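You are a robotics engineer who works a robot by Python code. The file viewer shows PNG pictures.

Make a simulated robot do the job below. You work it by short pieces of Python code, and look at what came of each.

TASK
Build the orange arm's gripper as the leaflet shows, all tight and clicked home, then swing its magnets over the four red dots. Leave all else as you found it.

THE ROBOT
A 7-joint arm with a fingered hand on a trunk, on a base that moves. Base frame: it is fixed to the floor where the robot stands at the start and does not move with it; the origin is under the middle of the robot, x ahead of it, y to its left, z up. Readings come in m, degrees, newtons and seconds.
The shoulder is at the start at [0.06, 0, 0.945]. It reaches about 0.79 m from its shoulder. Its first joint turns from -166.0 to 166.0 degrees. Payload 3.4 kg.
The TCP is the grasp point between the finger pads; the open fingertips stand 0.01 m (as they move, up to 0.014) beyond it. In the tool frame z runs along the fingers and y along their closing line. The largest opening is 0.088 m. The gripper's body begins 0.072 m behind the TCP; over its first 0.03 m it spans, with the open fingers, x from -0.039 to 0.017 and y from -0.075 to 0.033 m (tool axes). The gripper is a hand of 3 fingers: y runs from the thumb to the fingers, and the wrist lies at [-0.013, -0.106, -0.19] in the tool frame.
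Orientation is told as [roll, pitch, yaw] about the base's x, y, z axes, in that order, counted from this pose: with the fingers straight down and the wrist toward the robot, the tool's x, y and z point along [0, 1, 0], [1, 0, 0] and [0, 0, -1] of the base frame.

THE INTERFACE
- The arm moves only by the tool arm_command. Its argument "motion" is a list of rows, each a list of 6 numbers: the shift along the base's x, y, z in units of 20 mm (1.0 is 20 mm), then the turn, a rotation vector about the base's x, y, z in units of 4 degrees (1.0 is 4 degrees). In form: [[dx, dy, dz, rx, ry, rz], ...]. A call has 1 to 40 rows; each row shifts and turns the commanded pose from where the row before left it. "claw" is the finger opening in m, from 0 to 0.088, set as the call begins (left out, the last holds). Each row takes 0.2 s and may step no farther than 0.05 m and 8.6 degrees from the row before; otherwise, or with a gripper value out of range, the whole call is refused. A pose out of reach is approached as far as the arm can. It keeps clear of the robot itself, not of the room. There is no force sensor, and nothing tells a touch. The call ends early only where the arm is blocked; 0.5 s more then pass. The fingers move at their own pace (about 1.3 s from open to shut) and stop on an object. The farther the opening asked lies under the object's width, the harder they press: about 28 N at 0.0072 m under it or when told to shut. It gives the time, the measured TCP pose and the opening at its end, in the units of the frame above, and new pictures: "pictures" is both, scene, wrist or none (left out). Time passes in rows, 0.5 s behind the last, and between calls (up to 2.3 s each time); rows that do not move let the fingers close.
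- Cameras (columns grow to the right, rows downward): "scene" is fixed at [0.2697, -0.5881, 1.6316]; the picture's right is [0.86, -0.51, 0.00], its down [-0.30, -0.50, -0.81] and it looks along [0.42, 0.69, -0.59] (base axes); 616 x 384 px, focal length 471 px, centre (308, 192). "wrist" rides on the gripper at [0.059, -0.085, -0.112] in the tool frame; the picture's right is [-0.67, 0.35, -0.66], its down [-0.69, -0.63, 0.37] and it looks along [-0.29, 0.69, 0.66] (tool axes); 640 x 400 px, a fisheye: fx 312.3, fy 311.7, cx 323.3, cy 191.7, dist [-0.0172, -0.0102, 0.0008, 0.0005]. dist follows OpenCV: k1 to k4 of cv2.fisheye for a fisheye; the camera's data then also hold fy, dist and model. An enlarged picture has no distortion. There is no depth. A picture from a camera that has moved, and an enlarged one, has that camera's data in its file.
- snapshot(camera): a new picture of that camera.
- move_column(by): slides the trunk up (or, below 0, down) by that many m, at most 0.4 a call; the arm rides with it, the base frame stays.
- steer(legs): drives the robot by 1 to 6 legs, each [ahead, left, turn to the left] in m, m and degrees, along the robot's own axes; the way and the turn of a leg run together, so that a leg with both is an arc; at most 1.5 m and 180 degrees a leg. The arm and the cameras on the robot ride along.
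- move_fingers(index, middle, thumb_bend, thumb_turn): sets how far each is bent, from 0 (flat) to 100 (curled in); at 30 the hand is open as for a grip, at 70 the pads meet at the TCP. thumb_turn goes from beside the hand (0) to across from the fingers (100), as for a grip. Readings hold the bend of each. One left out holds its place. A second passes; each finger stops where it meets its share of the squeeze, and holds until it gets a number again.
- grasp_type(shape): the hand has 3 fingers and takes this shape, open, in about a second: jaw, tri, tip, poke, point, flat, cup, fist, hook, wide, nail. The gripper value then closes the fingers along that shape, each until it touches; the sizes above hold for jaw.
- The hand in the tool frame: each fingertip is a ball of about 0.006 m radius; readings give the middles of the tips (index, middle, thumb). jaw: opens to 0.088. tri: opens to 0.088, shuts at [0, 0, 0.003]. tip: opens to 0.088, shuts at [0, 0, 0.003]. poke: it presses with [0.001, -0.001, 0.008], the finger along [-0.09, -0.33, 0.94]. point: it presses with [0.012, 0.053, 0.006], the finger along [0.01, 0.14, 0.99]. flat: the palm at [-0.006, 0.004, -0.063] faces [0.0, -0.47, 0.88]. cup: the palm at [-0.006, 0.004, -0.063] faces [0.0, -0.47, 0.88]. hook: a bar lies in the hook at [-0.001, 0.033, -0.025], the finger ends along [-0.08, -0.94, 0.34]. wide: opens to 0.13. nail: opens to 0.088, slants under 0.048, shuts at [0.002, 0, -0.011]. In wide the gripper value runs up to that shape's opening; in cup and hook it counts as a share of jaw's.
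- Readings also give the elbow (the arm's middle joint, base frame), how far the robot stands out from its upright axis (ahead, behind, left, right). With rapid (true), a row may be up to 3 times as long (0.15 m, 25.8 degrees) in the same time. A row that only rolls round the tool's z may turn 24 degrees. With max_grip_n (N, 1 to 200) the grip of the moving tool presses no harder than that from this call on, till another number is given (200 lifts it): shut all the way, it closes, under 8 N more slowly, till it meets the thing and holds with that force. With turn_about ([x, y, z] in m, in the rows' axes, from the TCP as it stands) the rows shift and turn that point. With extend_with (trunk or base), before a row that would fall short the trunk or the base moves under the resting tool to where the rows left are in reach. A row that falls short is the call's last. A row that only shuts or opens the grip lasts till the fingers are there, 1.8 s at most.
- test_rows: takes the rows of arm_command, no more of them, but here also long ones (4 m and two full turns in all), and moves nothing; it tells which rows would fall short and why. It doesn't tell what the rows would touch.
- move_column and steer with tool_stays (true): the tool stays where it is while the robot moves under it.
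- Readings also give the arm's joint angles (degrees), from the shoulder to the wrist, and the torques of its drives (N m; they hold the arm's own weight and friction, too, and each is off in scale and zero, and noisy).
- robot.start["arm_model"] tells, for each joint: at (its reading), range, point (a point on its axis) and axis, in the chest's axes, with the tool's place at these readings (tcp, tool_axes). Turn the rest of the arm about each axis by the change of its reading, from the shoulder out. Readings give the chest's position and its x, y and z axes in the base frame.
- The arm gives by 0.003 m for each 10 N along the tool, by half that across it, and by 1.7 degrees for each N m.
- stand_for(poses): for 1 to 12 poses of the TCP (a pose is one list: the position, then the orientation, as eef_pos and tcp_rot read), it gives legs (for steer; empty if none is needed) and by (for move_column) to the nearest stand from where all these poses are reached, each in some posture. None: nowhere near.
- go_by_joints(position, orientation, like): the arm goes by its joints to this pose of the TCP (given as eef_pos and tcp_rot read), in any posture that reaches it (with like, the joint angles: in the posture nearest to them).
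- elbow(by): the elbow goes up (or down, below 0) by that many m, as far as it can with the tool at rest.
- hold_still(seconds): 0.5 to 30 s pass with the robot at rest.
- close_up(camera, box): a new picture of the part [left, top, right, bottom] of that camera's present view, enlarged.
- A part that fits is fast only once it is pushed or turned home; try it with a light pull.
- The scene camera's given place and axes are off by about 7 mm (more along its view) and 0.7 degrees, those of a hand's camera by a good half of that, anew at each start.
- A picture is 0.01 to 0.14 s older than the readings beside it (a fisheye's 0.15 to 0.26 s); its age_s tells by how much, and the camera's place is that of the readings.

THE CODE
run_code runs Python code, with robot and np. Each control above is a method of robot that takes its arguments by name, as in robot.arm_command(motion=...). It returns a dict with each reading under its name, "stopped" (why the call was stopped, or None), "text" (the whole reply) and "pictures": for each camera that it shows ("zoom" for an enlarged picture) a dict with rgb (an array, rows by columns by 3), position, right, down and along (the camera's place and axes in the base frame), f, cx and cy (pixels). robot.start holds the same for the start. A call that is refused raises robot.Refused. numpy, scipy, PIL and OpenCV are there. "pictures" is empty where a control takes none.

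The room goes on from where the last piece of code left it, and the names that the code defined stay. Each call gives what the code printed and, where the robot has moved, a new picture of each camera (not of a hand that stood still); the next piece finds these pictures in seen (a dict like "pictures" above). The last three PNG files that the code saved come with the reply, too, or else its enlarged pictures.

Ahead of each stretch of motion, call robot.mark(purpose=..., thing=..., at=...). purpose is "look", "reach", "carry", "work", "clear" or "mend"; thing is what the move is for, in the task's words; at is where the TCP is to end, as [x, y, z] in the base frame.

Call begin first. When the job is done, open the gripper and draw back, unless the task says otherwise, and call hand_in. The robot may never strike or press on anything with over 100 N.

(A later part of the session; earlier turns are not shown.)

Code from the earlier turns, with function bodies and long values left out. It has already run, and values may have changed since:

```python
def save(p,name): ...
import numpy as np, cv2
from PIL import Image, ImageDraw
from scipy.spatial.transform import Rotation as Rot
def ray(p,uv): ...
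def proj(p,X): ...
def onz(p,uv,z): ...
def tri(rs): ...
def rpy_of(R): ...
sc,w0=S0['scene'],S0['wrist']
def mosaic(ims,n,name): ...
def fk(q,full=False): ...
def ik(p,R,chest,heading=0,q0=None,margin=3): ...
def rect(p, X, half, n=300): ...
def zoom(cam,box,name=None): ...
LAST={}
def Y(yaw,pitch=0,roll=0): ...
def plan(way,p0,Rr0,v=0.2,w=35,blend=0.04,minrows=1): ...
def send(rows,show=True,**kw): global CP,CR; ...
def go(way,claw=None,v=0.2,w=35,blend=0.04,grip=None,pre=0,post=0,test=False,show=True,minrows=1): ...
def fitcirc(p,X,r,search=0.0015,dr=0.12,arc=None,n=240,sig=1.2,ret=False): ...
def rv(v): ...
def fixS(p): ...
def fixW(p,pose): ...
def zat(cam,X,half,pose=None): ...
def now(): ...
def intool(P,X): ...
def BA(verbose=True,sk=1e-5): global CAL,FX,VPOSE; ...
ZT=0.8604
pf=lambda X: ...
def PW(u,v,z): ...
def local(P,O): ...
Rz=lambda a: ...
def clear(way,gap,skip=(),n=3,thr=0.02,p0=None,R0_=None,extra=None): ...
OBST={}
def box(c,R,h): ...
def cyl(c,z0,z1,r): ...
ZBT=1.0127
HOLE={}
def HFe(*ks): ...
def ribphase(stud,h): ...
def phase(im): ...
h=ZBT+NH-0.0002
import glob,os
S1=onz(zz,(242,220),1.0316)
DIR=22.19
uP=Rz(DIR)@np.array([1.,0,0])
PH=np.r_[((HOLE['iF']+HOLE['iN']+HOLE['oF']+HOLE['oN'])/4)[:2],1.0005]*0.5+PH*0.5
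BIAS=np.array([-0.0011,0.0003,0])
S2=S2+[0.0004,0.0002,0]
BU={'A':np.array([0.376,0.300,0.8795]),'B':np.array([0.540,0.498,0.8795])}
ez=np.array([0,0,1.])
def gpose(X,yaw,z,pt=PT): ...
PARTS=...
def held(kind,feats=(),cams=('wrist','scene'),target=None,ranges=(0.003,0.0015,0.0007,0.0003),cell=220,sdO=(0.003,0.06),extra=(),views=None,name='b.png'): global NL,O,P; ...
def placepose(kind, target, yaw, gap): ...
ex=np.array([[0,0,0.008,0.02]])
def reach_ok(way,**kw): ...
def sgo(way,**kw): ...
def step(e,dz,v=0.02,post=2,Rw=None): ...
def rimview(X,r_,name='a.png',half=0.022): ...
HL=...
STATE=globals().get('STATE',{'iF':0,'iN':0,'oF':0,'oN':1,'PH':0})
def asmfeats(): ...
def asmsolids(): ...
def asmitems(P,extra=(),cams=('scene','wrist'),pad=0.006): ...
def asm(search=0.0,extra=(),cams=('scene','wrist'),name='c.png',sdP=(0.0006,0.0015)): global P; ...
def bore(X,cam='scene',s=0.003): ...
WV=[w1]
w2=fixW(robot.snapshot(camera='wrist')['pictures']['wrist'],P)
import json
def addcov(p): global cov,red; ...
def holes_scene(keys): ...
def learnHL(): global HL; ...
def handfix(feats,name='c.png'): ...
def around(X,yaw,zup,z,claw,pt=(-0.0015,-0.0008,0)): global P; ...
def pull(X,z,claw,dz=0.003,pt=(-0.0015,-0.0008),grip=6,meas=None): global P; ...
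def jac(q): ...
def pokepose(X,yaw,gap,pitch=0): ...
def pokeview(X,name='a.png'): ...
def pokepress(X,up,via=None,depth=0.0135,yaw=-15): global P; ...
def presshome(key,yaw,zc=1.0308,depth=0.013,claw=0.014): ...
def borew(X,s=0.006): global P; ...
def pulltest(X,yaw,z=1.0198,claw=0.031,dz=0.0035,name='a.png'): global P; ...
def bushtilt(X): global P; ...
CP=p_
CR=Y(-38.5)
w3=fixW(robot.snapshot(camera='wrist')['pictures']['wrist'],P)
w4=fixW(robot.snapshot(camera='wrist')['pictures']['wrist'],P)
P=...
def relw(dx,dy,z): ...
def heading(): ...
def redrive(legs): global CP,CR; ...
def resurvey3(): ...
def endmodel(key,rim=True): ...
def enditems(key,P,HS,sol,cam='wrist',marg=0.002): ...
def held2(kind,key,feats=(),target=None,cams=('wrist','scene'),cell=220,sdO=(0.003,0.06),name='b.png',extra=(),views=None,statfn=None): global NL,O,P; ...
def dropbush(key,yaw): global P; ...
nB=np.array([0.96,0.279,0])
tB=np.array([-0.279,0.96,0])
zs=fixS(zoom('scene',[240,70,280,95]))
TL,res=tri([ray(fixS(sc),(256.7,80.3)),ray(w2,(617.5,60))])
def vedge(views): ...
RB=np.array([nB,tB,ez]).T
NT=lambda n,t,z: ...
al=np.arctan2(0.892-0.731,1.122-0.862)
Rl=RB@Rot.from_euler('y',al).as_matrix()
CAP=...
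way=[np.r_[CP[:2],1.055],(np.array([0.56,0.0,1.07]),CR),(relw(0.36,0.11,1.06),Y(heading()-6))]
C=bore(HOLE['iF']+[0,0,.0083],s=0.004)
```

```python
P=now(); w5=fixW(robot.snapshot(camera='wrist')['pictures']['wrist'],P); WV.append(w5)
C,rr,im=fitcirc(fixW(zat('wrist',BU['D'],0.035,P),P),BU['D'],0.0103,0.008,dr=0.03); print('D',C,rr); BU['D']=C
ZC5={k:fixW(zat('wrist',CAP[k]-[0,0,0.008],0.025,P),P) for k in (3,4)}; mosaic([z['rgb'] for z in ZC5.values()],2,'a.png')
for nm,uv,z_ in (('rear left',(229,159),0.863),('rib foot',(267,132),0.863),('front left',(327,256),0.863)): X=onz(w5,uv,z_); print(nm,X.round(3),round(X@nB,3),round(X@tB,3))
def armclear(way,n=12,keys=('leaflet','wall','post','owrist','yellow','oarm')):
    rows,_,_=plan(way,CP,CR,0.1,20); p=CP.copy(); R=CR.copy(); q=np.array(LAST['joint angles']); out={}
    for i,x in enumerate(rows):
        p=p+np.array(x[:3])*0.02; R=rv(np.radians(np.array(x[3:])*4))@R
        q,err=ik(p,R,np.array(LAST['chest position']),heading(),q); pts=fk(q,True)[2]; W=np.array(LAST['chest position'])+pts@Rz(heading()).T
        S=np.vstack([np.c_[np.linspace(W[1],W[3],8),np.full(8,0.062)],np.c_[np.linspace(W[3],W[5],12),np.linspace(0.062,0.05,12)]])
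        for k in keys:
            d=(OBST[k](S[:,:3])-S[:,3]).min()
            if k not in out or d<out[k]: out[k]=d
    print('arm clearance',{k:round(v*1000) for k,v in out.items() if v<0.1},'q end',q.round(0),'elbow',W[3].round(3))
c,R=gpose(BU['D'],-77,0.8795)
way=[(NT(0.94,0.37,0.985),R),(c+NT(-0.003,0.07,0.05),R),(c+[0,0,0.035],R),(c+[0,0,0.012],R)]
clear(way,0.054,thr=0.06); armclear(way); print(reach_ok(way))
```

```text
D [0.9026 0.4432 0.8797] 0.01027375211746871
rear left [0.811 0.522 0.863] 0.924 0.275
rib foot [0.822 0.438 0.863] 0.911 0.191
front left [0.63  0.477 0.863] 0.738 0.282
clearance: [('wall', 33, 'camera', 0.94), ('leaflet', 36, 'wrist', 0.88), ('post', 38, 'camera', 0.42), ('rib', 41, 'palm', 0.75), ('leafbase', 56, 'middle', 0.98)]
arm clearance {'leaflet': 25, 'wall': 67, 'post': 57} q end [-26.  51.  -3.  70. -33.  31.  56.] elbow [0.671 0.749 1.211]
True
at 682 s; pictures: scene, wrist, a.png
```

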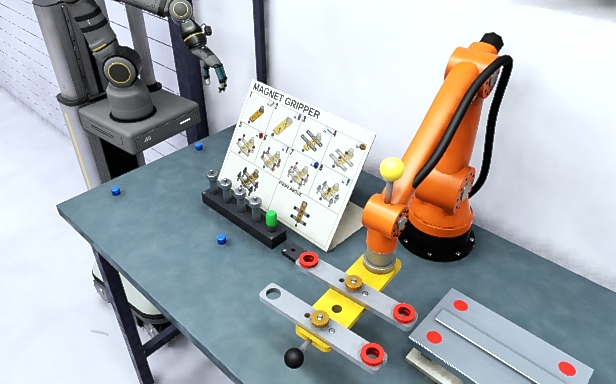

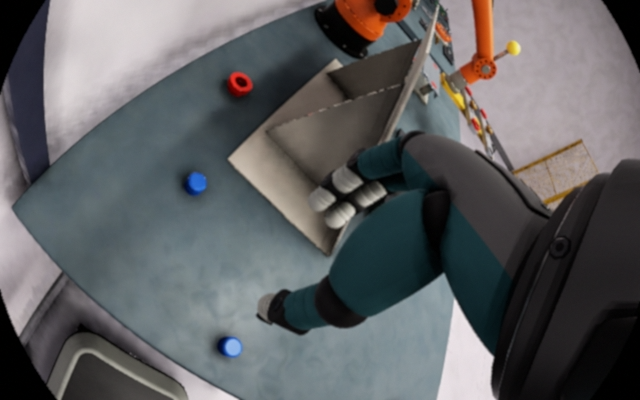

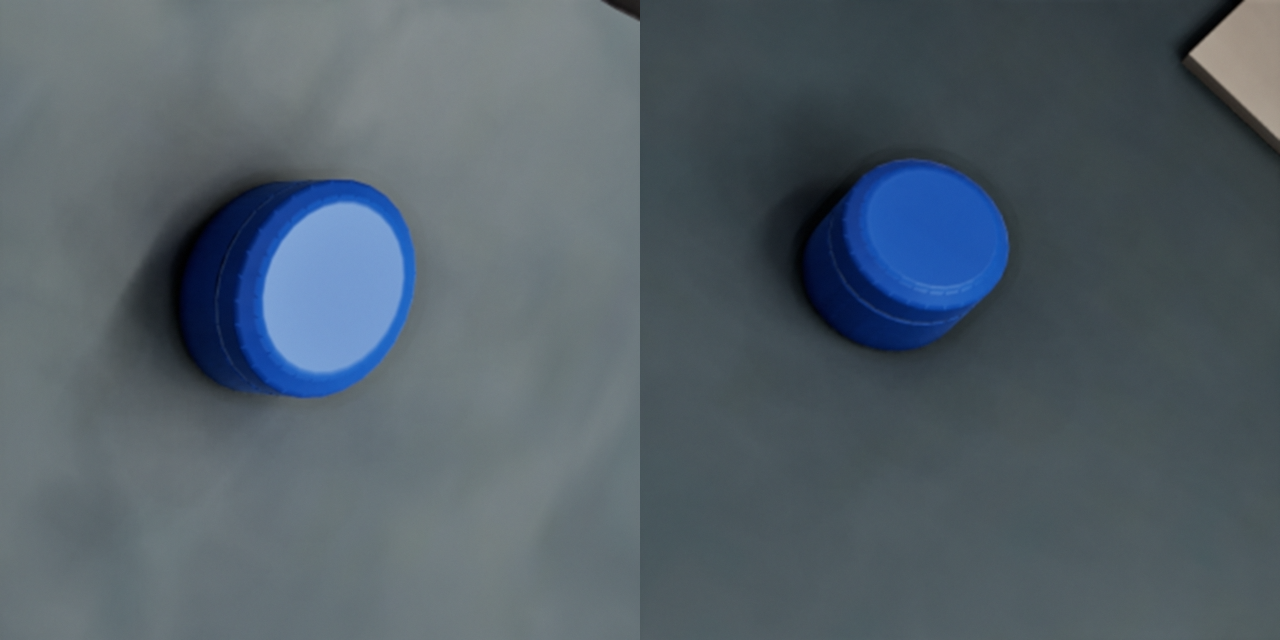

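```python
r=sgo(way,v=0.14,blend=0.03,post=2)
P=now(); C,rr,im=fitcirc(fixW(zat('wrist',BU['D'],0.03,P),P),BU['D'],0.0103,0.004,dr=0.03); print('D',C,rr,(intool(P,C)*1000).round(1),r['elbow']); BU['D']=C; Image.fromarray(im).save('a.png')
```

```text
t=685.9 pos [0.9048, 0.44, 0.8918] rot [-0.2, 0.0, -77.0] gap 0.054 stop None 
  q [-25.3, 52.1, -3.6, 68.4, -32.1, 31.5, 55.9] tips [[0.0045, 0.0337, 0.0031], [-0.0095, 0.0339, 0.0029], [0.0006, -0.0333, 0.0034]] base [0.4856, 0.9608, -68.6] chest [0.4882, 0.9605, 1.0752]
  cmd [0.9031 0.442  0.8915] [ -0.  -0. -77.] meas-cmd mm [ 1.7 -2.   0.3]
D [0.901  0.441  0.8797] 0.010510302076787548 [-3.1 -1.9 12.3] [0.6745, 0.7485, 1.2078]
at 686 s; pictures: scene, wrist, a.png
```

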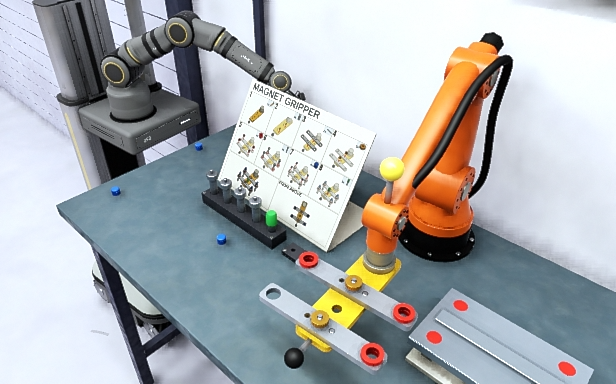

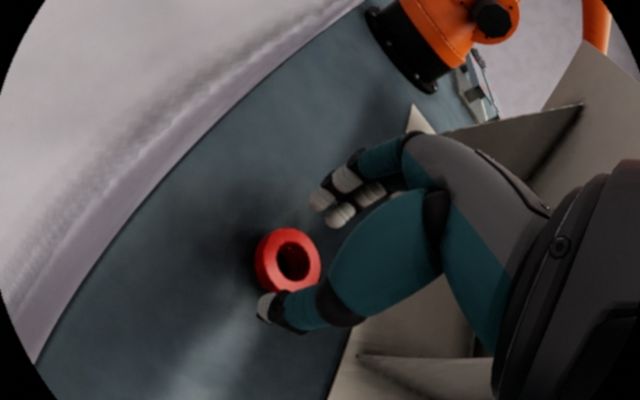

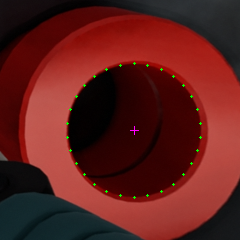

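```python
r=go([CP+CR@np.array([-0.0008,0.0008,0])+[0,0,-0.0127]],v=0.04,post=1)
P=now(); e=intool(P,BU['D']); print((e*1000).round(1))
if abs(P[0][2]-0.8788)<0.0015 and abs(e[0]+0.0012)<0.002:
    r=send([[0]*6]*5,claw=0.0,max_grip_n=7)
    P=now(); O=(BU['D'].copy(),np.eye(3)); NL=local(P,O); PARTS['bush']['zmin']=None; held('bush',cams=('wrist',),cell=300,sdO=(0.002,0.02))
```

```text
t=687.1 pos [0.904, 0.4403, 0.8784] rot [-0.3, 0.0, -77.0] gap 0.054 stop None 
  q [-25.7, 53.2, -4.4, 68.9, -32.5, 30.0, 56.9] tips [[0.0045, 0.0337, 0.0031], [-0.0095, 0.0339, 0.0029], [0.0006, -0.0333, 0.0034]] base [0.4856, 0.9608, -68.6] chest [0.4882, 0.9605, 1.0752]
  cmd [0.9025 0.441  0.8788] [ -0.  -0. -77.] meas-cmd mm [ 1.5 -0.7 -0.4]
[-2.1 -1.1 -0.9]
t=689.1 pos [0.904, 0.4403, 0.8783] rot [-0.2, 0.0, -77.0] gap 0.0299 stop None 
  q [-25.7, 53.3, -4.4, 68.9, -32.5, 30.0, 57.0] tips [[0.0052, 0.0185, 0.0029], [-0.0089, 0.019, 0.0028], [0.0001, -0.0231, 0.0027]] base [0.4856, 0.9608, -68.6] chest [0.4882, 0.9605, 1.0752]
  cmd [0.9025 0.441  0.8788] [ -0.  -0. -77.] meas-cmd mm [ 1.5 -0.7 -0.5]
 joint dP [-0.   -0.01 -0.02] dO [0.04 0.15 0.27] [0.1 0.1 0. ] res [0.03]
 top [0.9011 0.4412 0.8807] tilt deg [ 0.1 -0.4] in tool [-1.9 -1.4 -2. ] err [ 0.8 -0.7 -0.1]
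at 689 s; pictures: scene, wrist, b.png
```

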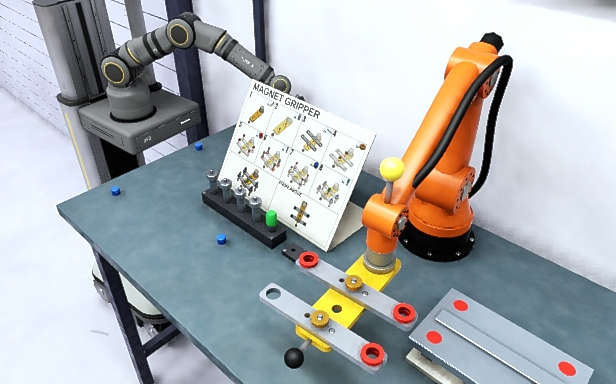

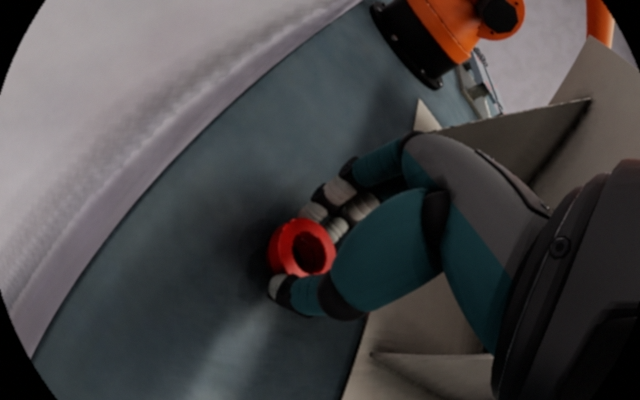

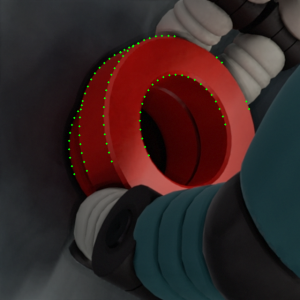

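```python
robot.mark(purpose='carry',thing='red bushing',at=np.r_[HOLE['oF'][:2],1.037].round(4).tolist())
way=[CP+[0,0,0.035],(c+NT(-0.003,0.07,0.055),CR),(NT(0.93,0.37,0.99),CR),(relw(0.39,0.02,1.07),Y(heading()-5))]
clear(way,0.032,extra=ex,thr=0.05); armclear(way)
r=sgo(way,v=0.15,blend=0.03)
r=redrive([[-0.089,-0.19,8],[-0.197,-0.514,60],[0.19,-0.47,0]])
held('bush',cell=300)
```

```text
clearance: [('wall', 34, 'camera', 0.0), ('leaflet', 36, 'wrist', 0.11), ('rib', 40, 'link7', 0.0), ('post', 44, 'camera', 0.49), ('leafbase', 48, 'held', 0.0)]
arm clearance {'leaflet': 24, 'wall': 67, 'post': 60} q end [-39. -30. -27. 134. -36.  41.  36.] elbow [0.411 0.942 1.316]
t=693.8 pos [0.646, 0.6038, 1.072] rot [-0.1, 0.3, -74.1] gap 0.0299 stop None 
  q [-37.8, -29.1, -26.2, 133.4, -34.6, 41.5, 36.0] tips [[0.0052, 0.0185, 0.0029], [-0.0103, 0.0186, 0.0026], [-0.0002, -0.0226, 0.0018]] base [0.4856, 0.9608, -68.6] chest [0.4865, 0.9611, 1.0756]
  cmd [0.6465 0.605  1.07  ] [ -0.   -0.  -73.6] meas-cmd mm [-0.5 -1.2  2. ]
t=700.9 pos [0.4453, 0.1676, 1.0719] rot [-0.2, 0.3, -6.0] gap 0.0298 stop None 
  q [-37.9, -29.0, -26.2, 133.4, -34.6, 41.4, 36.1] tips [[0.0053, 0.0183, 0.0032], [-0.0103, 0.0186, 0.0026], [-0.0002, -0.0226, 0.0018]] base [0.053, 0.1533, -0.2] chest [0.0559, 0.1511, 1.0758]
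  meas-cmd [-0.7  0.2  1.7] [-0.   -0.   -5.41]
  cmd by test [0.4454 0.1667 1.0713] mine [0.446  0.1674 1.0702] cut short: leg 2
 joint dP [0.37 0.1  0.17] dO [ 0.02  0.02 -0.02] [ 0. -0.  0.] res [0.05, 0.07]
 top [0.4445 0.1652 1.0738] tilt deg [ 0.3 -0. ] in tool [-2.2 -1.1 -1.7] err [0.4 0.5 0.7]
at 701 s; pictures: scene, wrist, b.png
```

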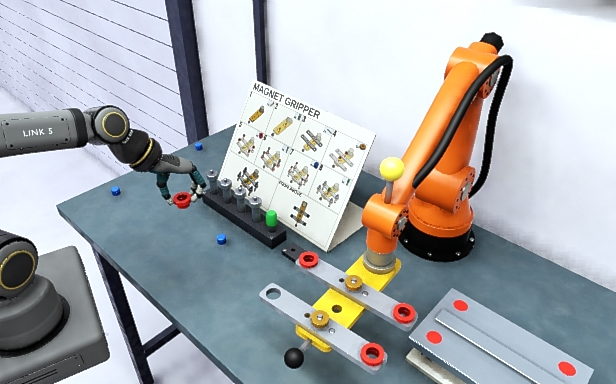

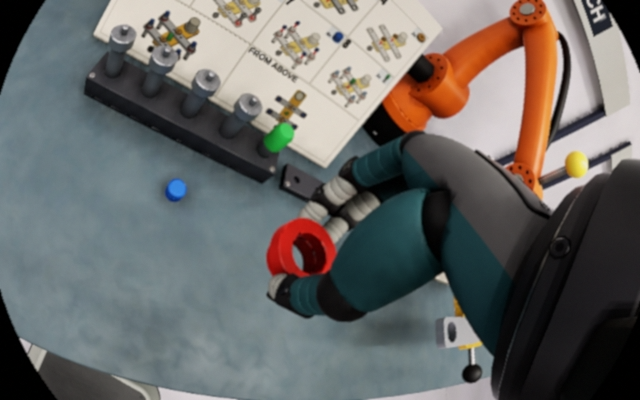

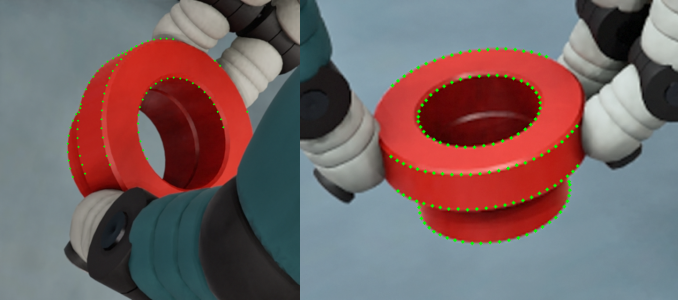

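```python
MG0=[np.array([0.575,0.385,0.95])+i*(np.array([0.625,0.23,0.95])-np.array([0.575,0.385,0.95]))/3 for i in range(4)]+[np.array([0.645,0.175,0.93])]
PRK3=P; RKS=[fixS(zat('scene',X-[0,0,0.015],0.045)) for X in MG0]; RKW=[fixW(zat('wrist',X-[0,0,0.015],0.045,P),P) for X in MG0]
resurvey3()
c,R=placepose('bush',HOLE['oF'],-5,0.003); print(c,rpy_of(R))
way=[(c+[-0.005,0.02,0.035],R),(c+[0,0,0.015],R),(c,R)]
clear(way,0.032,extra=ex)
r=sgo(way,v=0.14,w=30,blend=0.03,post=2)
FE=[(PH,0.00937)]+HFe('ia','oa')
e=held2('bush','oF',FE,cell=220)
```

```text
oF [ 0.508  -0.0973  1.0127] [ 0.06 -0.18] 13.31
ia [ 0.628  -0.1317  1.0127] [ 0.06 -0.17] 5.34
ib [ 0.6461 -0.1783  1.0127] [ 0.07 -0.18] 5.39
oa [ 0.5349 -0.1672  1.0127] [ 0.05 -0.2 ] 5.35
ob [ 0.5528 -0.2139  1.0127] [ 0.08 -0.17] 5.37
PH [ 0.5908 -0.1727  1.0005] DIR 21.24 {'iF': [49.6, 99.3], 'iN': [49.4, -100.3], 'oF': [-49.8, 100.4], 'oN': [-50.2, -99.8], 'ia': [49.5, 24.8], 'ib': [49.5, -25.2], 'oa': [-50.1, 25.4], 'ob': [-50.4, -24.6]}
[ 0.5082 -0.0949  1.0333] [-0.197  -0.0101 -5.    ]
clearance: [('barOut', -7, 'held', 0.97)]
t=704.3 pos [0.5095, -0.0946, 1.0325] rot [-0.2, 0.3, -5.4] gap 0.0298 stop None 
  q [-75.9, -36.1, -98.2, 104.1, -30.8, 37.6, -11.1] tips [[0.0053, 0.0183, 0.0032], [-0.0103, 0.0186, 0.0026], [-0.0002, -0.0226, 0.0018]] base [0.053, 0.1535, -0.3] chest [0.0556, 0.1498, 1.0755]
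  cmd [ 0.5082 -0.0949  1.0333] [-0.2  -0.01 -5.  ] meas-cmd mm [ 1.3  0.3 -0.8]
 joint dP [-0.03 -0.01 -0.  ] dO [-0.05  0.02  0.02] [-0.   0.1  0. ] res [0.05, 0.06, 0.03]
 pre [0.4 0.1 0. ] top [ 0.5081 -0.097   1.0355] tilt [0.6 0. ] in tool [-1.9 -1.6 -2.7] err [ 1.7 -0.3 -0.6]
 bottom rel target mm [-0.12  0.27  3.38]
at 704 s; pictures: scene, wrist, b.png
```

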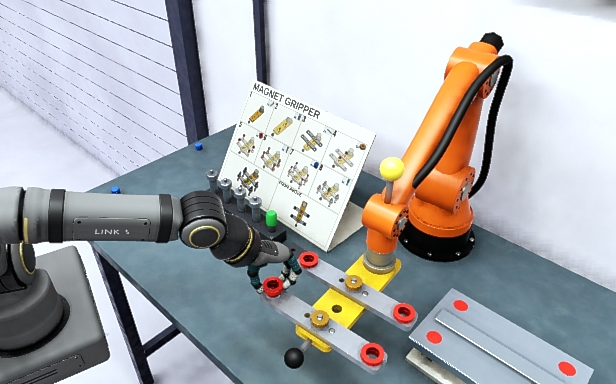

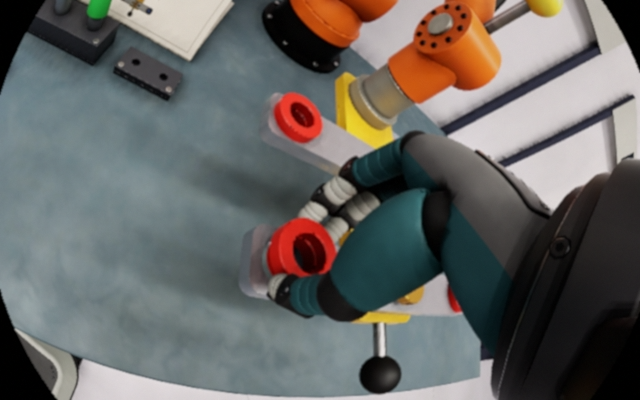

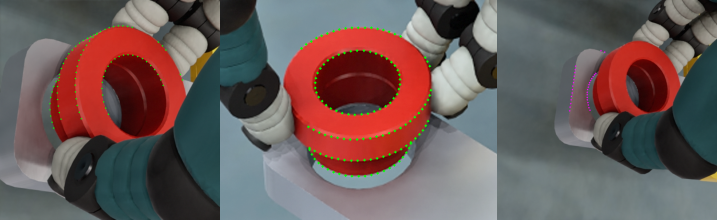

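```python
r=step(e,-0.0026)
e=held2('bush','oF',FE,cell=220)
if np.linalg.norm(e[:2])<0.0011:
    r=step(e*0.7,-0.003,v=0.015); PARTS['bush']['zmin']=ZBT+0.0003
    e=held2('bush','oF',FE,cell=220)
```

```text
t 705.1 [0.5079, -0.0955, 1.0305] err [-0.4 -0.3 -0.2] [[0.0053, 0.0183, 0.0032], [-0.0103, 0.0186, 0.0026], [-0.0002, -0.0226, 0.0018]] None
 joint dP [-0.05 -0.02  0.06] dO [-0.02 -0.03  0.03] [-0. -0.  0.] res [0.06, 0.07, 0.03]
 pre [0.7 0.3 0. ] top [ 0.5076 -0.0965  1.0339] tilt [ 0.4 -0. ] in tool [-2.1 -1.3 -2.3] err [0.8 0.6 0.8]
 bottom rel target mm [-0.57  0.75  1.81]
t 706.0 [0.5094, -0.0964, 1.0292] err [ 0.7 -0.7  1.5] [[0.0053, 0.0183, 0.0032], [-0.0103, 0.0186, 0.0026], [-0.0002, -0.0226, 0.0018]] None
 joint dP [ 0.17 -0.08 -0.31] dO [-0.05  0.04 -0.04] [ 0.1 -0.1  0. ] res [0.06, 0.06, 0.04]
 pre [-1.3 -0.2 -0.2] top [ 0.5086 -0.0979  1.0313] tilt [-0.6 -2.9] in tool [-2.2 -1.5 -2.3] err [ 1.5 -0.2  1.2]
 bottom rel target mm [ 0.78  0.35 -0.73]
at 706 s; pictures: scene, wrist, b.png
```

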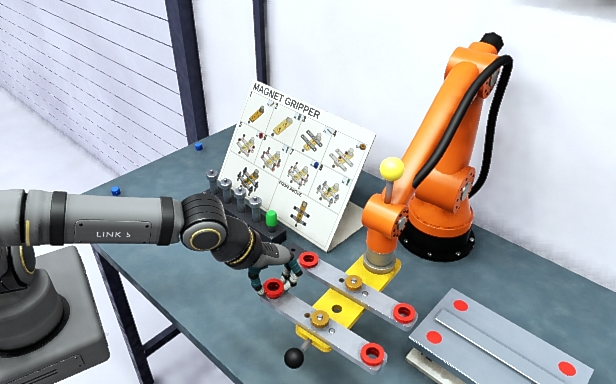

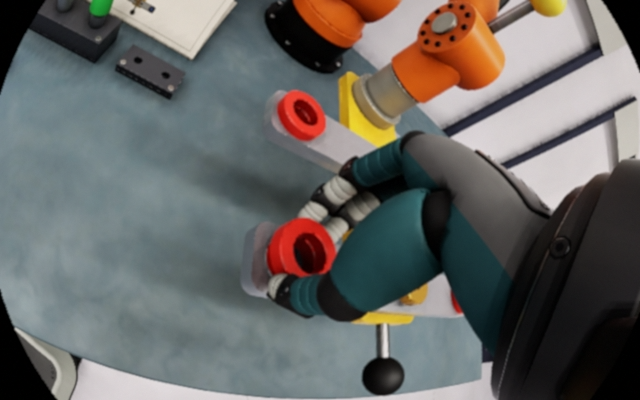

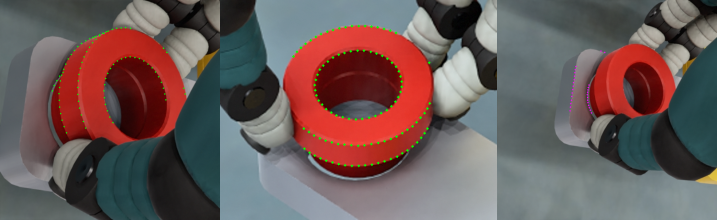

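```python
r=go([CP+[-0.0009,-0.0002,0],CP+[-0.0009,-0.0002,-0.0012]],v=0.008,blend=0.0002,post=2,show=False); print(r['eef_pos'],r['fingertips'])
e=held2('bush','oF',FE,cell=220)
```

```text
[0.508, -0.0957, 1.0262] [[0.0046, 0.0158, 0.0034], [-0.0099, 0.0167, 0.0032], [0.0014, -0.0185, 0.0016]]
 joint dP [ 0.17 -0.02 -0.21] dO [ 0.07  0.04 -0.03] [-0.   0.1  0. ] res [0.1, 0.08, 0.03]
 pre [ 0.7 -0.1  0.1] top [ 0.5083 -0.0994  1.0288] tilt [ 1.5 -4.5] in tool [-3.6 -0.9 -2.1] err [ 1.8 -0.   0.1]
 bottom rel target mm [-0.21 -0.62 -3.22]
at 708 s; pictures: scene, wrist, b.png
```

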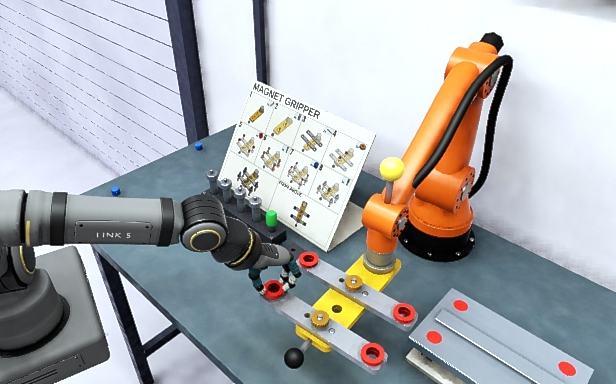

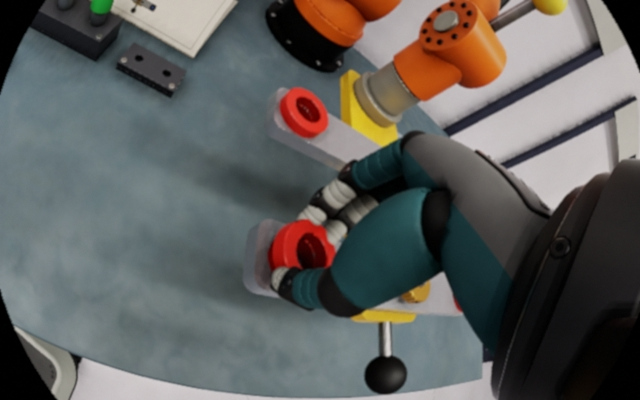

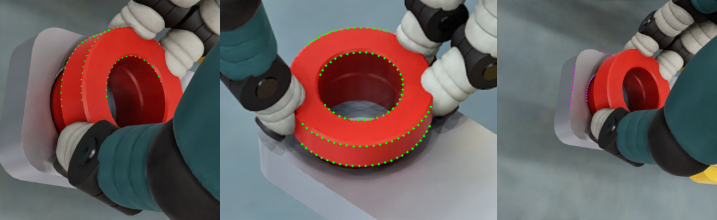

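```python
robot.mark(purpose='work',thing='red bushing',at=np.r_[HOLE['oF'][:2],1.03].round(4).tolist())
r=send([[0]*6],claw=0.044,show=False)
c,R=gpose(HOLE['oF'],-5,1.043,np.array([-0.0015,0.0003,0]))
r=go([(np.r_[CP[:2],1.034],CR),(c,R)],v=0.06,blend=0.002,post=1,show=False); P=now()
C=bore(HOLE['oF']+[0,0,.0083],s=0.004)[0]; print('bore off',((C-HOLE['oF'])*1000).round(1)); rimview(HOLE['oF'],0.018,half=0.028)
if np.linalg.norm((C-HOLE['oF'])[:2])<0.0013:
    r=presshome('oF',-5); STATE['oF']=1
```

```text
bore off [-0.2 -0.7  8.3]
 pressed [0.5098, -0.0966, 1.0248] err [ 3.  -1.2  7. ] [0.05, 3.79, 0.76, 0.26, -0.02, 1.33, 0.05] [[0.0057, 0.0107, 0.0036], [-0.0085, 0.0099, 0.001], [0.0002, -0.01, 0.0018]] None
at 714 s; pictures: scene, wrist, a.png
```

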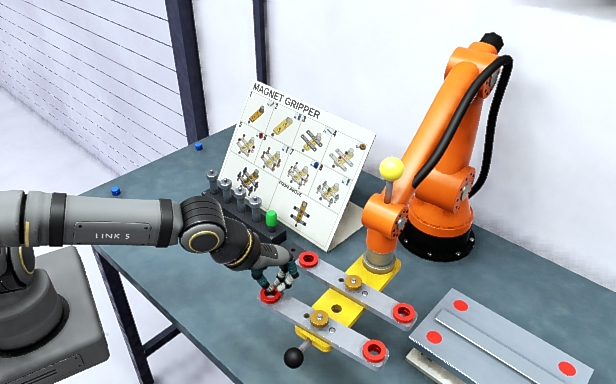

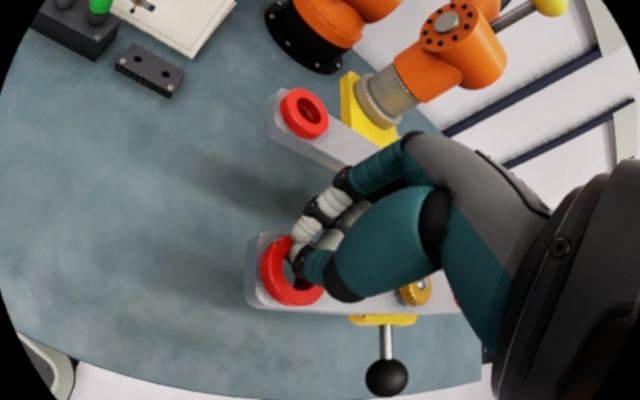

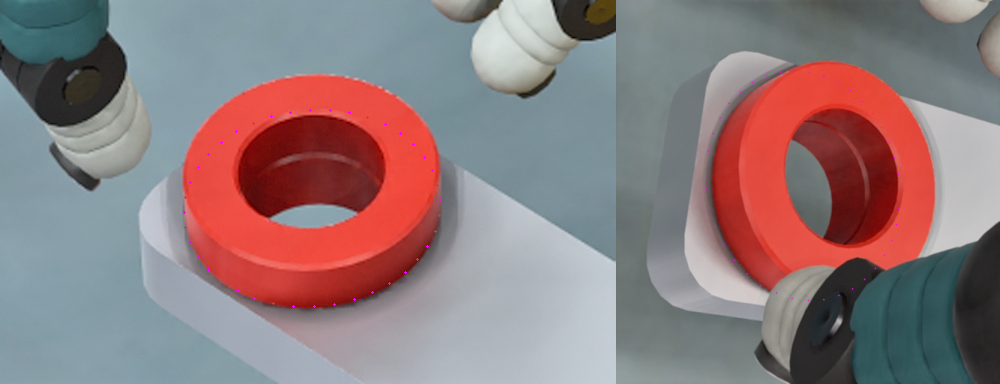

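```python
robot.mark(purpose='clear',thing='red bushing',at=[0.50,-0.085,1.07])
r=go([CP+[0.001,-0.0005,0.012],np.r_[CP[:2],1.045],np.array([0.50,-0.075,1.075])],v=0.06,blend=0.01,post=2,show=False); print(r['eef_pos'])
P=now()
z=zoom('scene',[250,230,450,384],'a.png')
```

```text
[0.499, -0.0763, 1.0755]
at 716 s; pictures: scene, wrist, a.png
```

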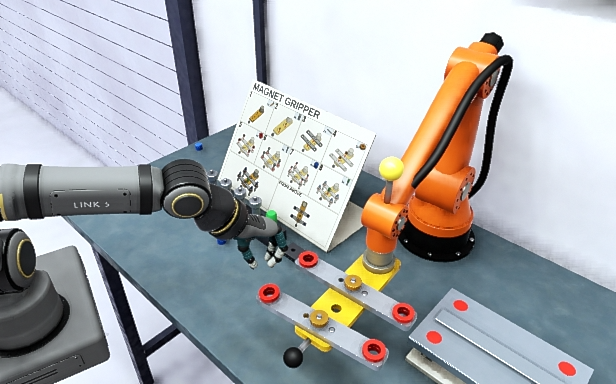

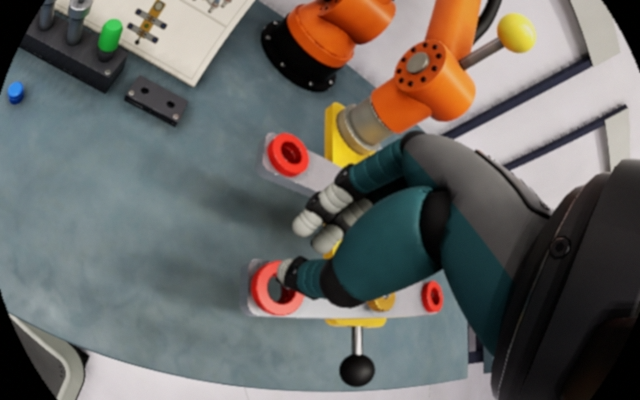

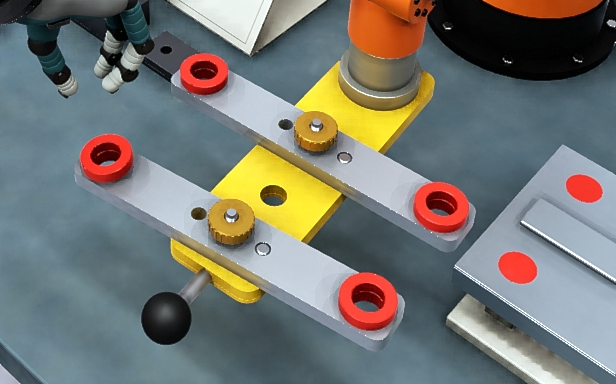

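```python
zz=fixS(z)
for k,uv in {'oF':(106,155),'oN':(367,297),'iF':(204,70),'iN':(441,204)}.items(): HOLE[k]=np.r_[onz(zz,uv,ZBT+.0083)[:2],ZBT]
HOLE['oa']=onz(zz,(198,213),ZBT); HOLE['ob']=onz(zz,(263,248),ZBT)
resurvey3()
for b in 'io':
    e=HOLE[b+'F']-HOLE[b+'N']; print(b,'angle rel plate %.2f'%(np.degrees(np.arctan2(e[1],e[0]))-90-DIR))
ims=[]
for S in (S1,S2):
    z=fixS(zat('scene',S-[0,0,0.006],0.019)); Cs,r0,i0=fitcirc(z,S,0.00294,0.002,dr=0.02); out=[]
    a0=np.degrees(np.arctan2(*(z['position']-Cs)[1::-1]))
    for r_,arc,dr in ((0.015,(a0+110,a0+250),0.0),(0.0145,(a0-60,a0+60),0.0),(0.015,None,0.03),(0.00438,(a0-100,a0+100),0.0)):
        C,rr,im=fitcirc(z,np.r_[Cs[:2],1.027],r_,0.002,dr=dr,arc=arc); o,d=ray(z,proj(z,C)); X,res=tri([(o,d),(np.r_[Cs[:2],0],ez)]); out.append((round((1.0316-X[2])*1000,2),round(res[0]*2000,2),round(rr*1000,2)))
    print(out); ims.append(rect(z,np.r_[Cs[:2],1.027],0.02,500))
mosaic(ims,2,'a.png')
st_=[ribphase(S,h) for S in (S1,S2)]; Image.fromarray(np.vstack(st_)).save('b.png'); print([round(phase(s),1) for s in st_])
```

```text
ia [ 0.6276 -0.1306  1.0127] [-0.37  1.12] 5.35
ib [ 0.6456 -0.1772  1.0127] [-0.51  1.09] 5.39
oa [ 0.5328 -0.1669  1.0127] [ 0.14 -0.69] 5.36
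ob [ 0.5539 -0.2122  1.0127] [-0.47 -0.55] 5.37
PH [ 0.5903 -0.1715  1.0005] DIR 21.09 {'iF': [49.7, 99.3], 'iN': [49.4, -100.3], 'oF': [-57.0, 103.0], 'oN': [-42.9, -99.8], 'ia': [49.5, 24.8], 'ib': [49.5, -25.2], 'oa': [-52.0, 25.0], 'ob': [-48.6, -24.8]}
i angle rel plate -0.09
o angle rel plate 4.00
[(np.float64(4.75), 0.08, np.float64(15.0)), (np.float64(5.15), 0.03, np.float64(14.5)), (np.float64(4.59), 0.01, np.float64(14.95)), (np.float64(4.57), 0.44, np.float64(4.38))]
[(np.float64(4.78), 0.07, np.float64(15.0)), (np.float64(5.11), 0.01, np.float64(14.5)), (np.float64(4.62), 0.05, np.float64(14.95)), (np.float64(4.52), 0.4, np.float64(4.38))]
  stud shift [0.06 0.04]
  stud shift [-0.05 -0.  ]
[np.float64(-5.6), np.float64(3.1)]
at 716 s; pictures: a.png, b.png
```

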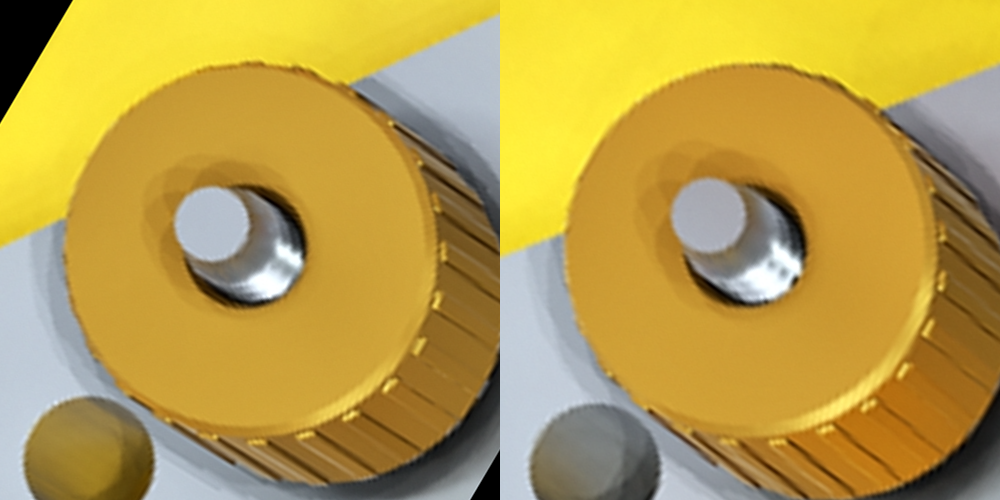

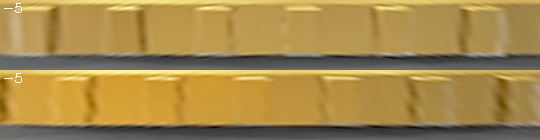

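```python
z1=fixS(zat('scene',HOLE['oF']+[0,0,0.004],0.03)); z2=fixS(zat('scene',HOLE['ob']+[0,0,0.004],0.02))
Image.fromarray(np.hstack([z1['rgb'],z2['rgb']])).save('a.png')
# stored pictures of the outer nut's last turning steps
fs=sorted(glob.glob('pics/*_wrist.json'),key=lambda f:int(os.path.basename(f).split('_')[0])); H=CAL[1]
for f in fs:
    n=int(os.path.basename(f).split('_')[0])
    if not 560<n<1085: continue
    j=json.load(open(f)); Rc=np.array([j['right'],j['down'],j['along']]).T; Rt=Rc@H[1].T; p=np.array(j['position'])-Rt@np.array([0.059,-0.085,-0.112])
    if abs(p[0]-0.53)<0.012 and abs(p[1]+0.15)<0.015 and p[2]<1.04: print(n,p.round(4),rpy_of(Rt).round(0)[2],end=' | ')
```

```text
660 [ 0.5304 -0.1469  1.0345] 16.0 | 668 [ 0.5304 -0.1469  1.0345] 16.0 | 670 [ 0.5304 -0.1477  1.0142] 16.0 | 679 [ 0.5294 -0.1487  1.01  ] 16.0 | 687 [ 0.5294 -0.1487  1.01  ] 16.0 | 721 [ 0.5291 -0.148   1.0392] 85.0 | 726 [ 0.5291 -0.148   1.0392] 85.0 | 728 [ 0.5282 -0.1482  1.0335] 85.0 | 733 [ 0.5289 -0.1485  1.0306] 85.0 | 738 [ 0.527  -0.1467  1.0289] 85.0 | 742 [ 0.527  -0.1467  1.0289] 85.0 | 744 [ 0.532 -0.15   1.028] -55.0 | 745 [ 0.532 -0.15   1.028] -55.0 | 750 [ 0.532 -0.15   1.028] -55.0 | 763 [ 0.5308 -0.149   1.0213] -58.0 | 768 [ 0.5297 -0.1498  1.0285] -58.0 | 774 [ 0.5297 -0.1498  1.0285] -58.0 | 784 [ 0.5299 -0.1505  1.0292] -120.0 | 785 [ 0.5299 -0.1505  1.0292] -120.0 | 789 [ 0.5303 -0.1498  1.0254] -120.0 | 795 [ 0.5301 -0.15    1.0257] -120.0 | 799 [ 0.5301 -0.15    1.0257] -120.0 | 802 [ 0.5301 -0.1504  1.0239] -5.0 | 805 [ 0.5307 -0.1502  1.0231] -63.0 | 809 [ 0.5307 -0.1502  1.0231] -63.0 | 812 [ 0.5299 -0.1507  1.0241] -120.0 | 818 [ 0.5298 -0.1492  1.0218] 40.0 | 822 [ 0.5298 -0.1492  1.0218] 40.0 | 823 [ 0.5298 -0.1492  1.0218] 40.0 | 826 [ 0.5307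 -0.1504  1.0235] -2.0 | 828 [ 0.5307 -0.1504  1.0235] -2.0 | 831 [ 0.5271 -0.1526  1.0226] -44.0 | 833 [ 0.5271 -0.1526  1.0226] -44.0 | 837 [ 0.5271 -0.1526  1.0226] -44.0 | 851 [ 0.5371 -0.1453  1.0241] -45.0 |
at 716 s; pictures: a.png
```

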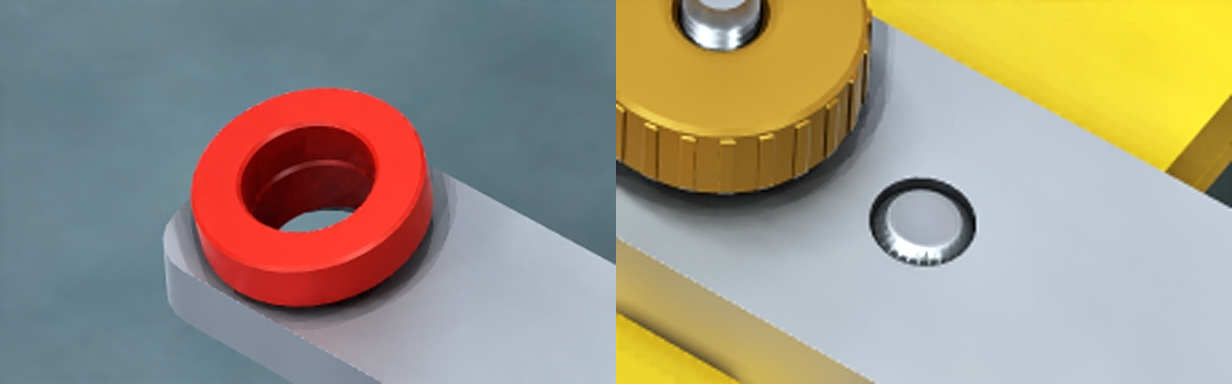

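```python
HOLE['oF']=HOLE['oa']+(HOLE['oa']-HOLE['oN'])*0.6; HL['oF']=tuple(pf(HOLE['oF'])[:2]); print(HOLE['oF'],HL['oF'])
robot.mark(purpose='mend',thing='red bushing',at=np.r_[HOLE['oF'][:2],1.031].round(4).tolist())
c,R=gpose(HOLE['oF'],10,1.040,np.array([-0.0015,0.0003,0]))
r=sgo([(c+[0,0,0.008],R),(c,R)],v=0.07,w=30,blend=0.004,claw=0.018,grip=25,show=False)
r=go([(np.r_[c[:2],1.029],R)],v=0.02,post=1); P=now()
C=bore(HOLE['oF']+[0,0,.0083],s=0.004)[0]; print('bore off',((C-HOLE['oF'])*1000).round(1)); rimview(HOLE['oF'],0.018,half=0.028)
```

```text
[ 0.5007 -0.099   1.0127] (np.float64(-0.057550363878463434), np.float64(0.09989423021850018))
t=718.8 pos [0.5, -0.096, 1.0303] rot [-0.2, 0.0, 9.5] gap 0.016 stop None 
  q [-75.2, -46.8, -94.6, 100.0, -30.9, 45.9, -28.3] tips [[0.0049, 0.0149, 0.0039], [-0.0096, 0.0154, 0.0028], [0.0002, -0.0154, 0.0029]] base [0.053, 0.1535, -0.3] chest [0.0537, 0.151, 1.0764]
  cmd [ 0.499  -0.0973  1.029 ] [ 0.  0. 10.] meas-cmd mm [1.  1.3 1.3]
bore off [-0.   0.3  8.3]
at 719 s; pictures: scene, wrist, a.png
```

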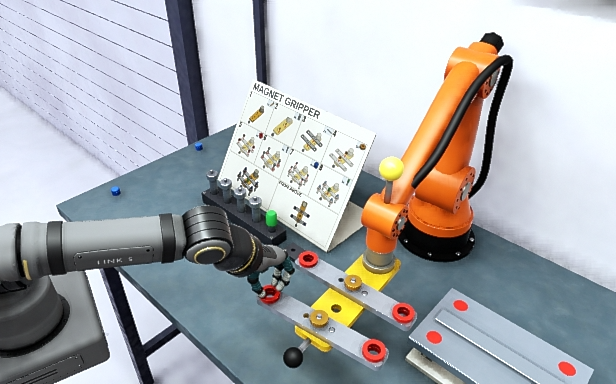

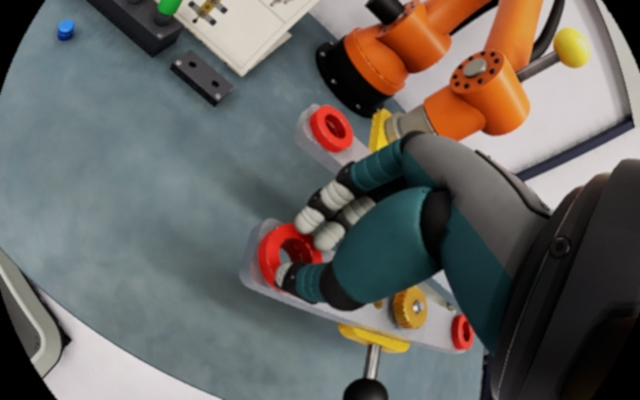

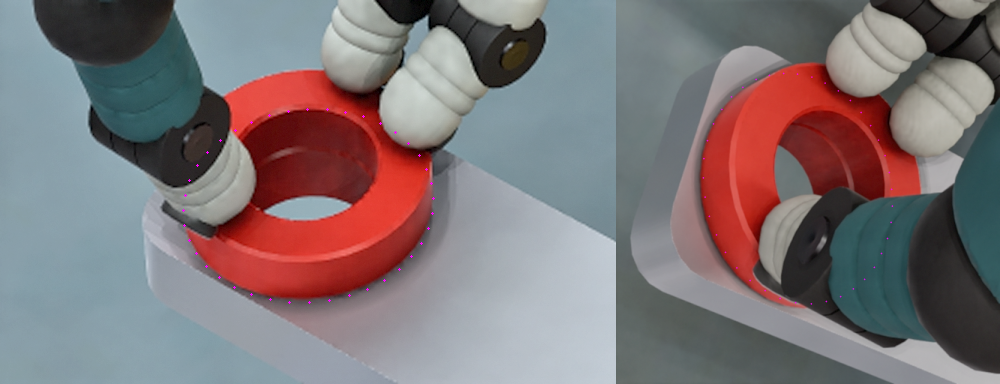

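```python
def barangle():
    global PH
    S=[fitcirc(fixS(zat('scene',X,0.014)),X,0.00294,0.004,dr=0.02)[0] for X in (S1,S2)]; d=S[1]-S[0]; dd=np.degrees(np.arctan2(d[1],d[0]))
    C=bore(HOLE['oN']+[0,0,.0083],s=0.006)[0]; HOLE['oN']=np.r_[C[:2],ZBT]
    B=fitcirc(fixS(zat('scene',HOLE['ob'],0.014)),HOLE['ob'],0.00535,0.003,dr=0.02)[0]; HOLE['ob']=B
    e=B-C; a=np.degrees(np.arctan2(e[1],e[0]))-90-dd; e2=S[0]-C; a2=np.degrees(np.arctan2(e2[1],e2[0]))-90-dd
    print(' plate dir %.2f'%dd,'S1 shift',((S[0]-S1)*1000)[:2].round(1),'bar angle %.2f / %.2f'%(a,a2)); return a2,S
robot.mark(purpose='mend',thing='bar',at=PW(-0.034,0.066,1.010).round(4).tolist())
R=Y(DIR); c=PW(-0.045,0.066,1.010)+BIAS
r=go([np.r_[CP[:2],1.040]],v=0.05,show=False)
way=[(np.r_[c[:2],1.040],R),(c,R)]; clear(way,0.07)
r=sgo(way,claw=0.07,pre=2,v=0.06,w=30,blend=0.005,post=1); P=now(); print('thumb u',pf(P[0]+P[1]@r['fingertips'][2]))
a,S=barangle()
r=go([CP+0.009*uP],v=0.015,post=2); P=now(); print('thumb u',pf(P[0]+P[1]@r['fingertips'][2]))
a,S=barangle(); z=zoom('scene',[250,260,400,384],'a.png')
```

```text
clearance: [('barOut', 10, 'thumb', 0.92), ('plate', 16, 'middle', 0.92)]
t=723.5 pos [0.5236, -0.1256, 1.0102] rot [0.1, 0.3, 20.5] gap 0.0661 stop None 
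  q [-86.2, -57.8, -99.2, 84.9, -33.1, 55.5, -42.3] tips [[0.0048, 0.0407, 0.0023], [-0.0086, 0.0405, 0.0029], [0.0006, -0.0408, 0.0019]] base [0.053, 0.1535, -0.3] chest [0.0541, 0.1505, 1.0762]
  cmd [ 0.5235 -0.1258  1.01  ] [ 0.    0.   21.09] meas-cmd mm [0.1 0.2 0.2]
thumb u [-0.0862  0.0674  1.0096]
 plate dir 21.08 S1 shift [0.1 0.1] bar angle 4.25 / 3.93
t=724.9 pos [0.5329, -0.1231, 1.0105] rot [0.1, 0.3, 20.5] gap 0.0668 stop None 
  q [-88.2, -57.9, -99.9, 83.6, -33.4, 55.5, -41.6] tips [[0.0048, 0.0407, 0.0023], [-0.0086, 0.0405, 0.0029], [0.0001, -0.0429, 0.0018]] base [0.0529, 0.1535, -0.3] chest [0.0539, 0.1505, 1.0762]
  cmd [ 0.5319 -0.1226  1.01  ] [ 0.    0.   21.09] meas-cmd mm [ 1.  -0.5  0.5]
thumb u [-0.0791  0.0664  1.0096]
 plate dir 21.07 S1 shift [0.1 0.1] bar angle 4.25 / 3.93
at 725 s; pictures: scene, wrist, a.png
```

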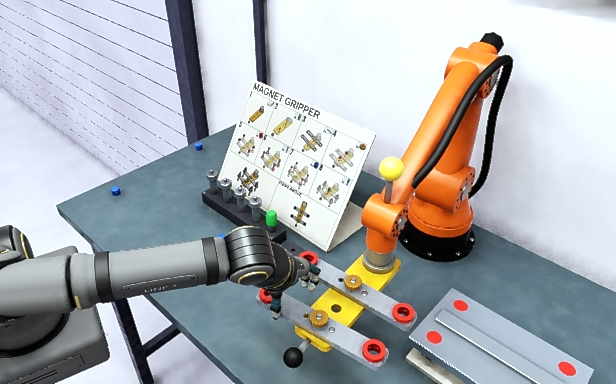

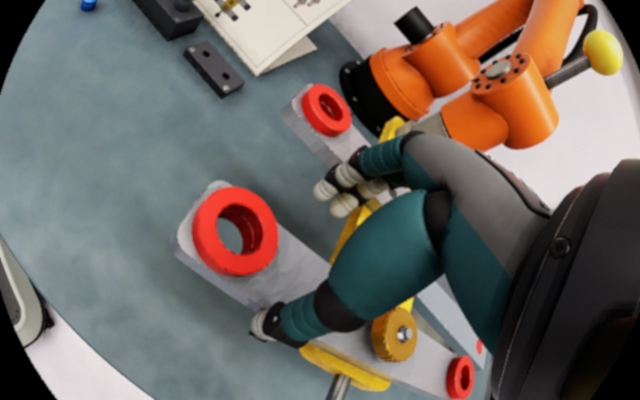

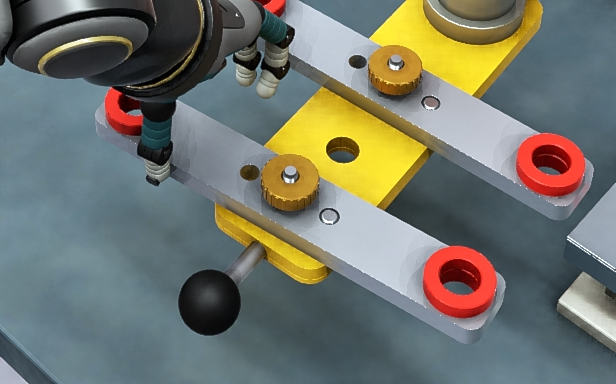

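```python
for i in range(4):
    r=go([CP+min(0.004,max(a,1)*0.0012+0.001)*uP],v=0.015,post=2,show=False); P=now(); print('thumb',r['fingertips'][2],pf(P[0]+P[1]@r['fingertips'][2]).round(4),'err',((np.array(r['eef_pos'])-CP)*1000).round(1),r['joint torques'])
    a,S=barangle()
    if a<0.9 or np.linalg.norm(S[0]-S1)>0.002 or r['stopped']: break
z=zoom('scene',[250,260,400,384],'a.png')
```

```text
thumb [-0.0004, -0.0434, 0.0019] [-0.0762  0.0661  1.0099] err [-0.2 -0.6  0.9] [-2.0, 8.12, 5.14, -1.99, 0.54, -0.7, 0.01]
 plate dir 21.05 S1 shift [-0.   0.2] bar angle 4.25 / 3.93
thumb [-0.0001, -0.0469, 0.0013] [-0.0768  0.0655  1.0068] err [-0.8 -2.4 -2.6] [-2.51, 9.57, 7.45, -2.78, 0.96, -1.08, 0.13]
 plate dir 20.85 S1 shift [-0.3  1. ] bar angle 4.15 / 3.88
thumb [0.001, -0.0487, 0.0006] [-0.0753  0.0672  1.0101] err [-1.2 -1.8  0. ] [-3.66, 8.68, 6.73, -2.13, 0.91, -1.64, 0.1]
 plate dir 20.66 S1 shift [-0.6  1.8] bar angle 4.10 / 3.92
thumb [-0.0001, -0.0412, 0.0025] [-0.0587  0.0697  1.018 ] err [2.  3.9 8.3] [1.79, 4.44, -1.48, 0.07, -0.91, 0.74, -0.25]
 plate dir 20.99 S1 shift [-0.2  0.8] bar angle 4.16 / 3.92
at 731 s; pictures: scene, wrist, a.png
```

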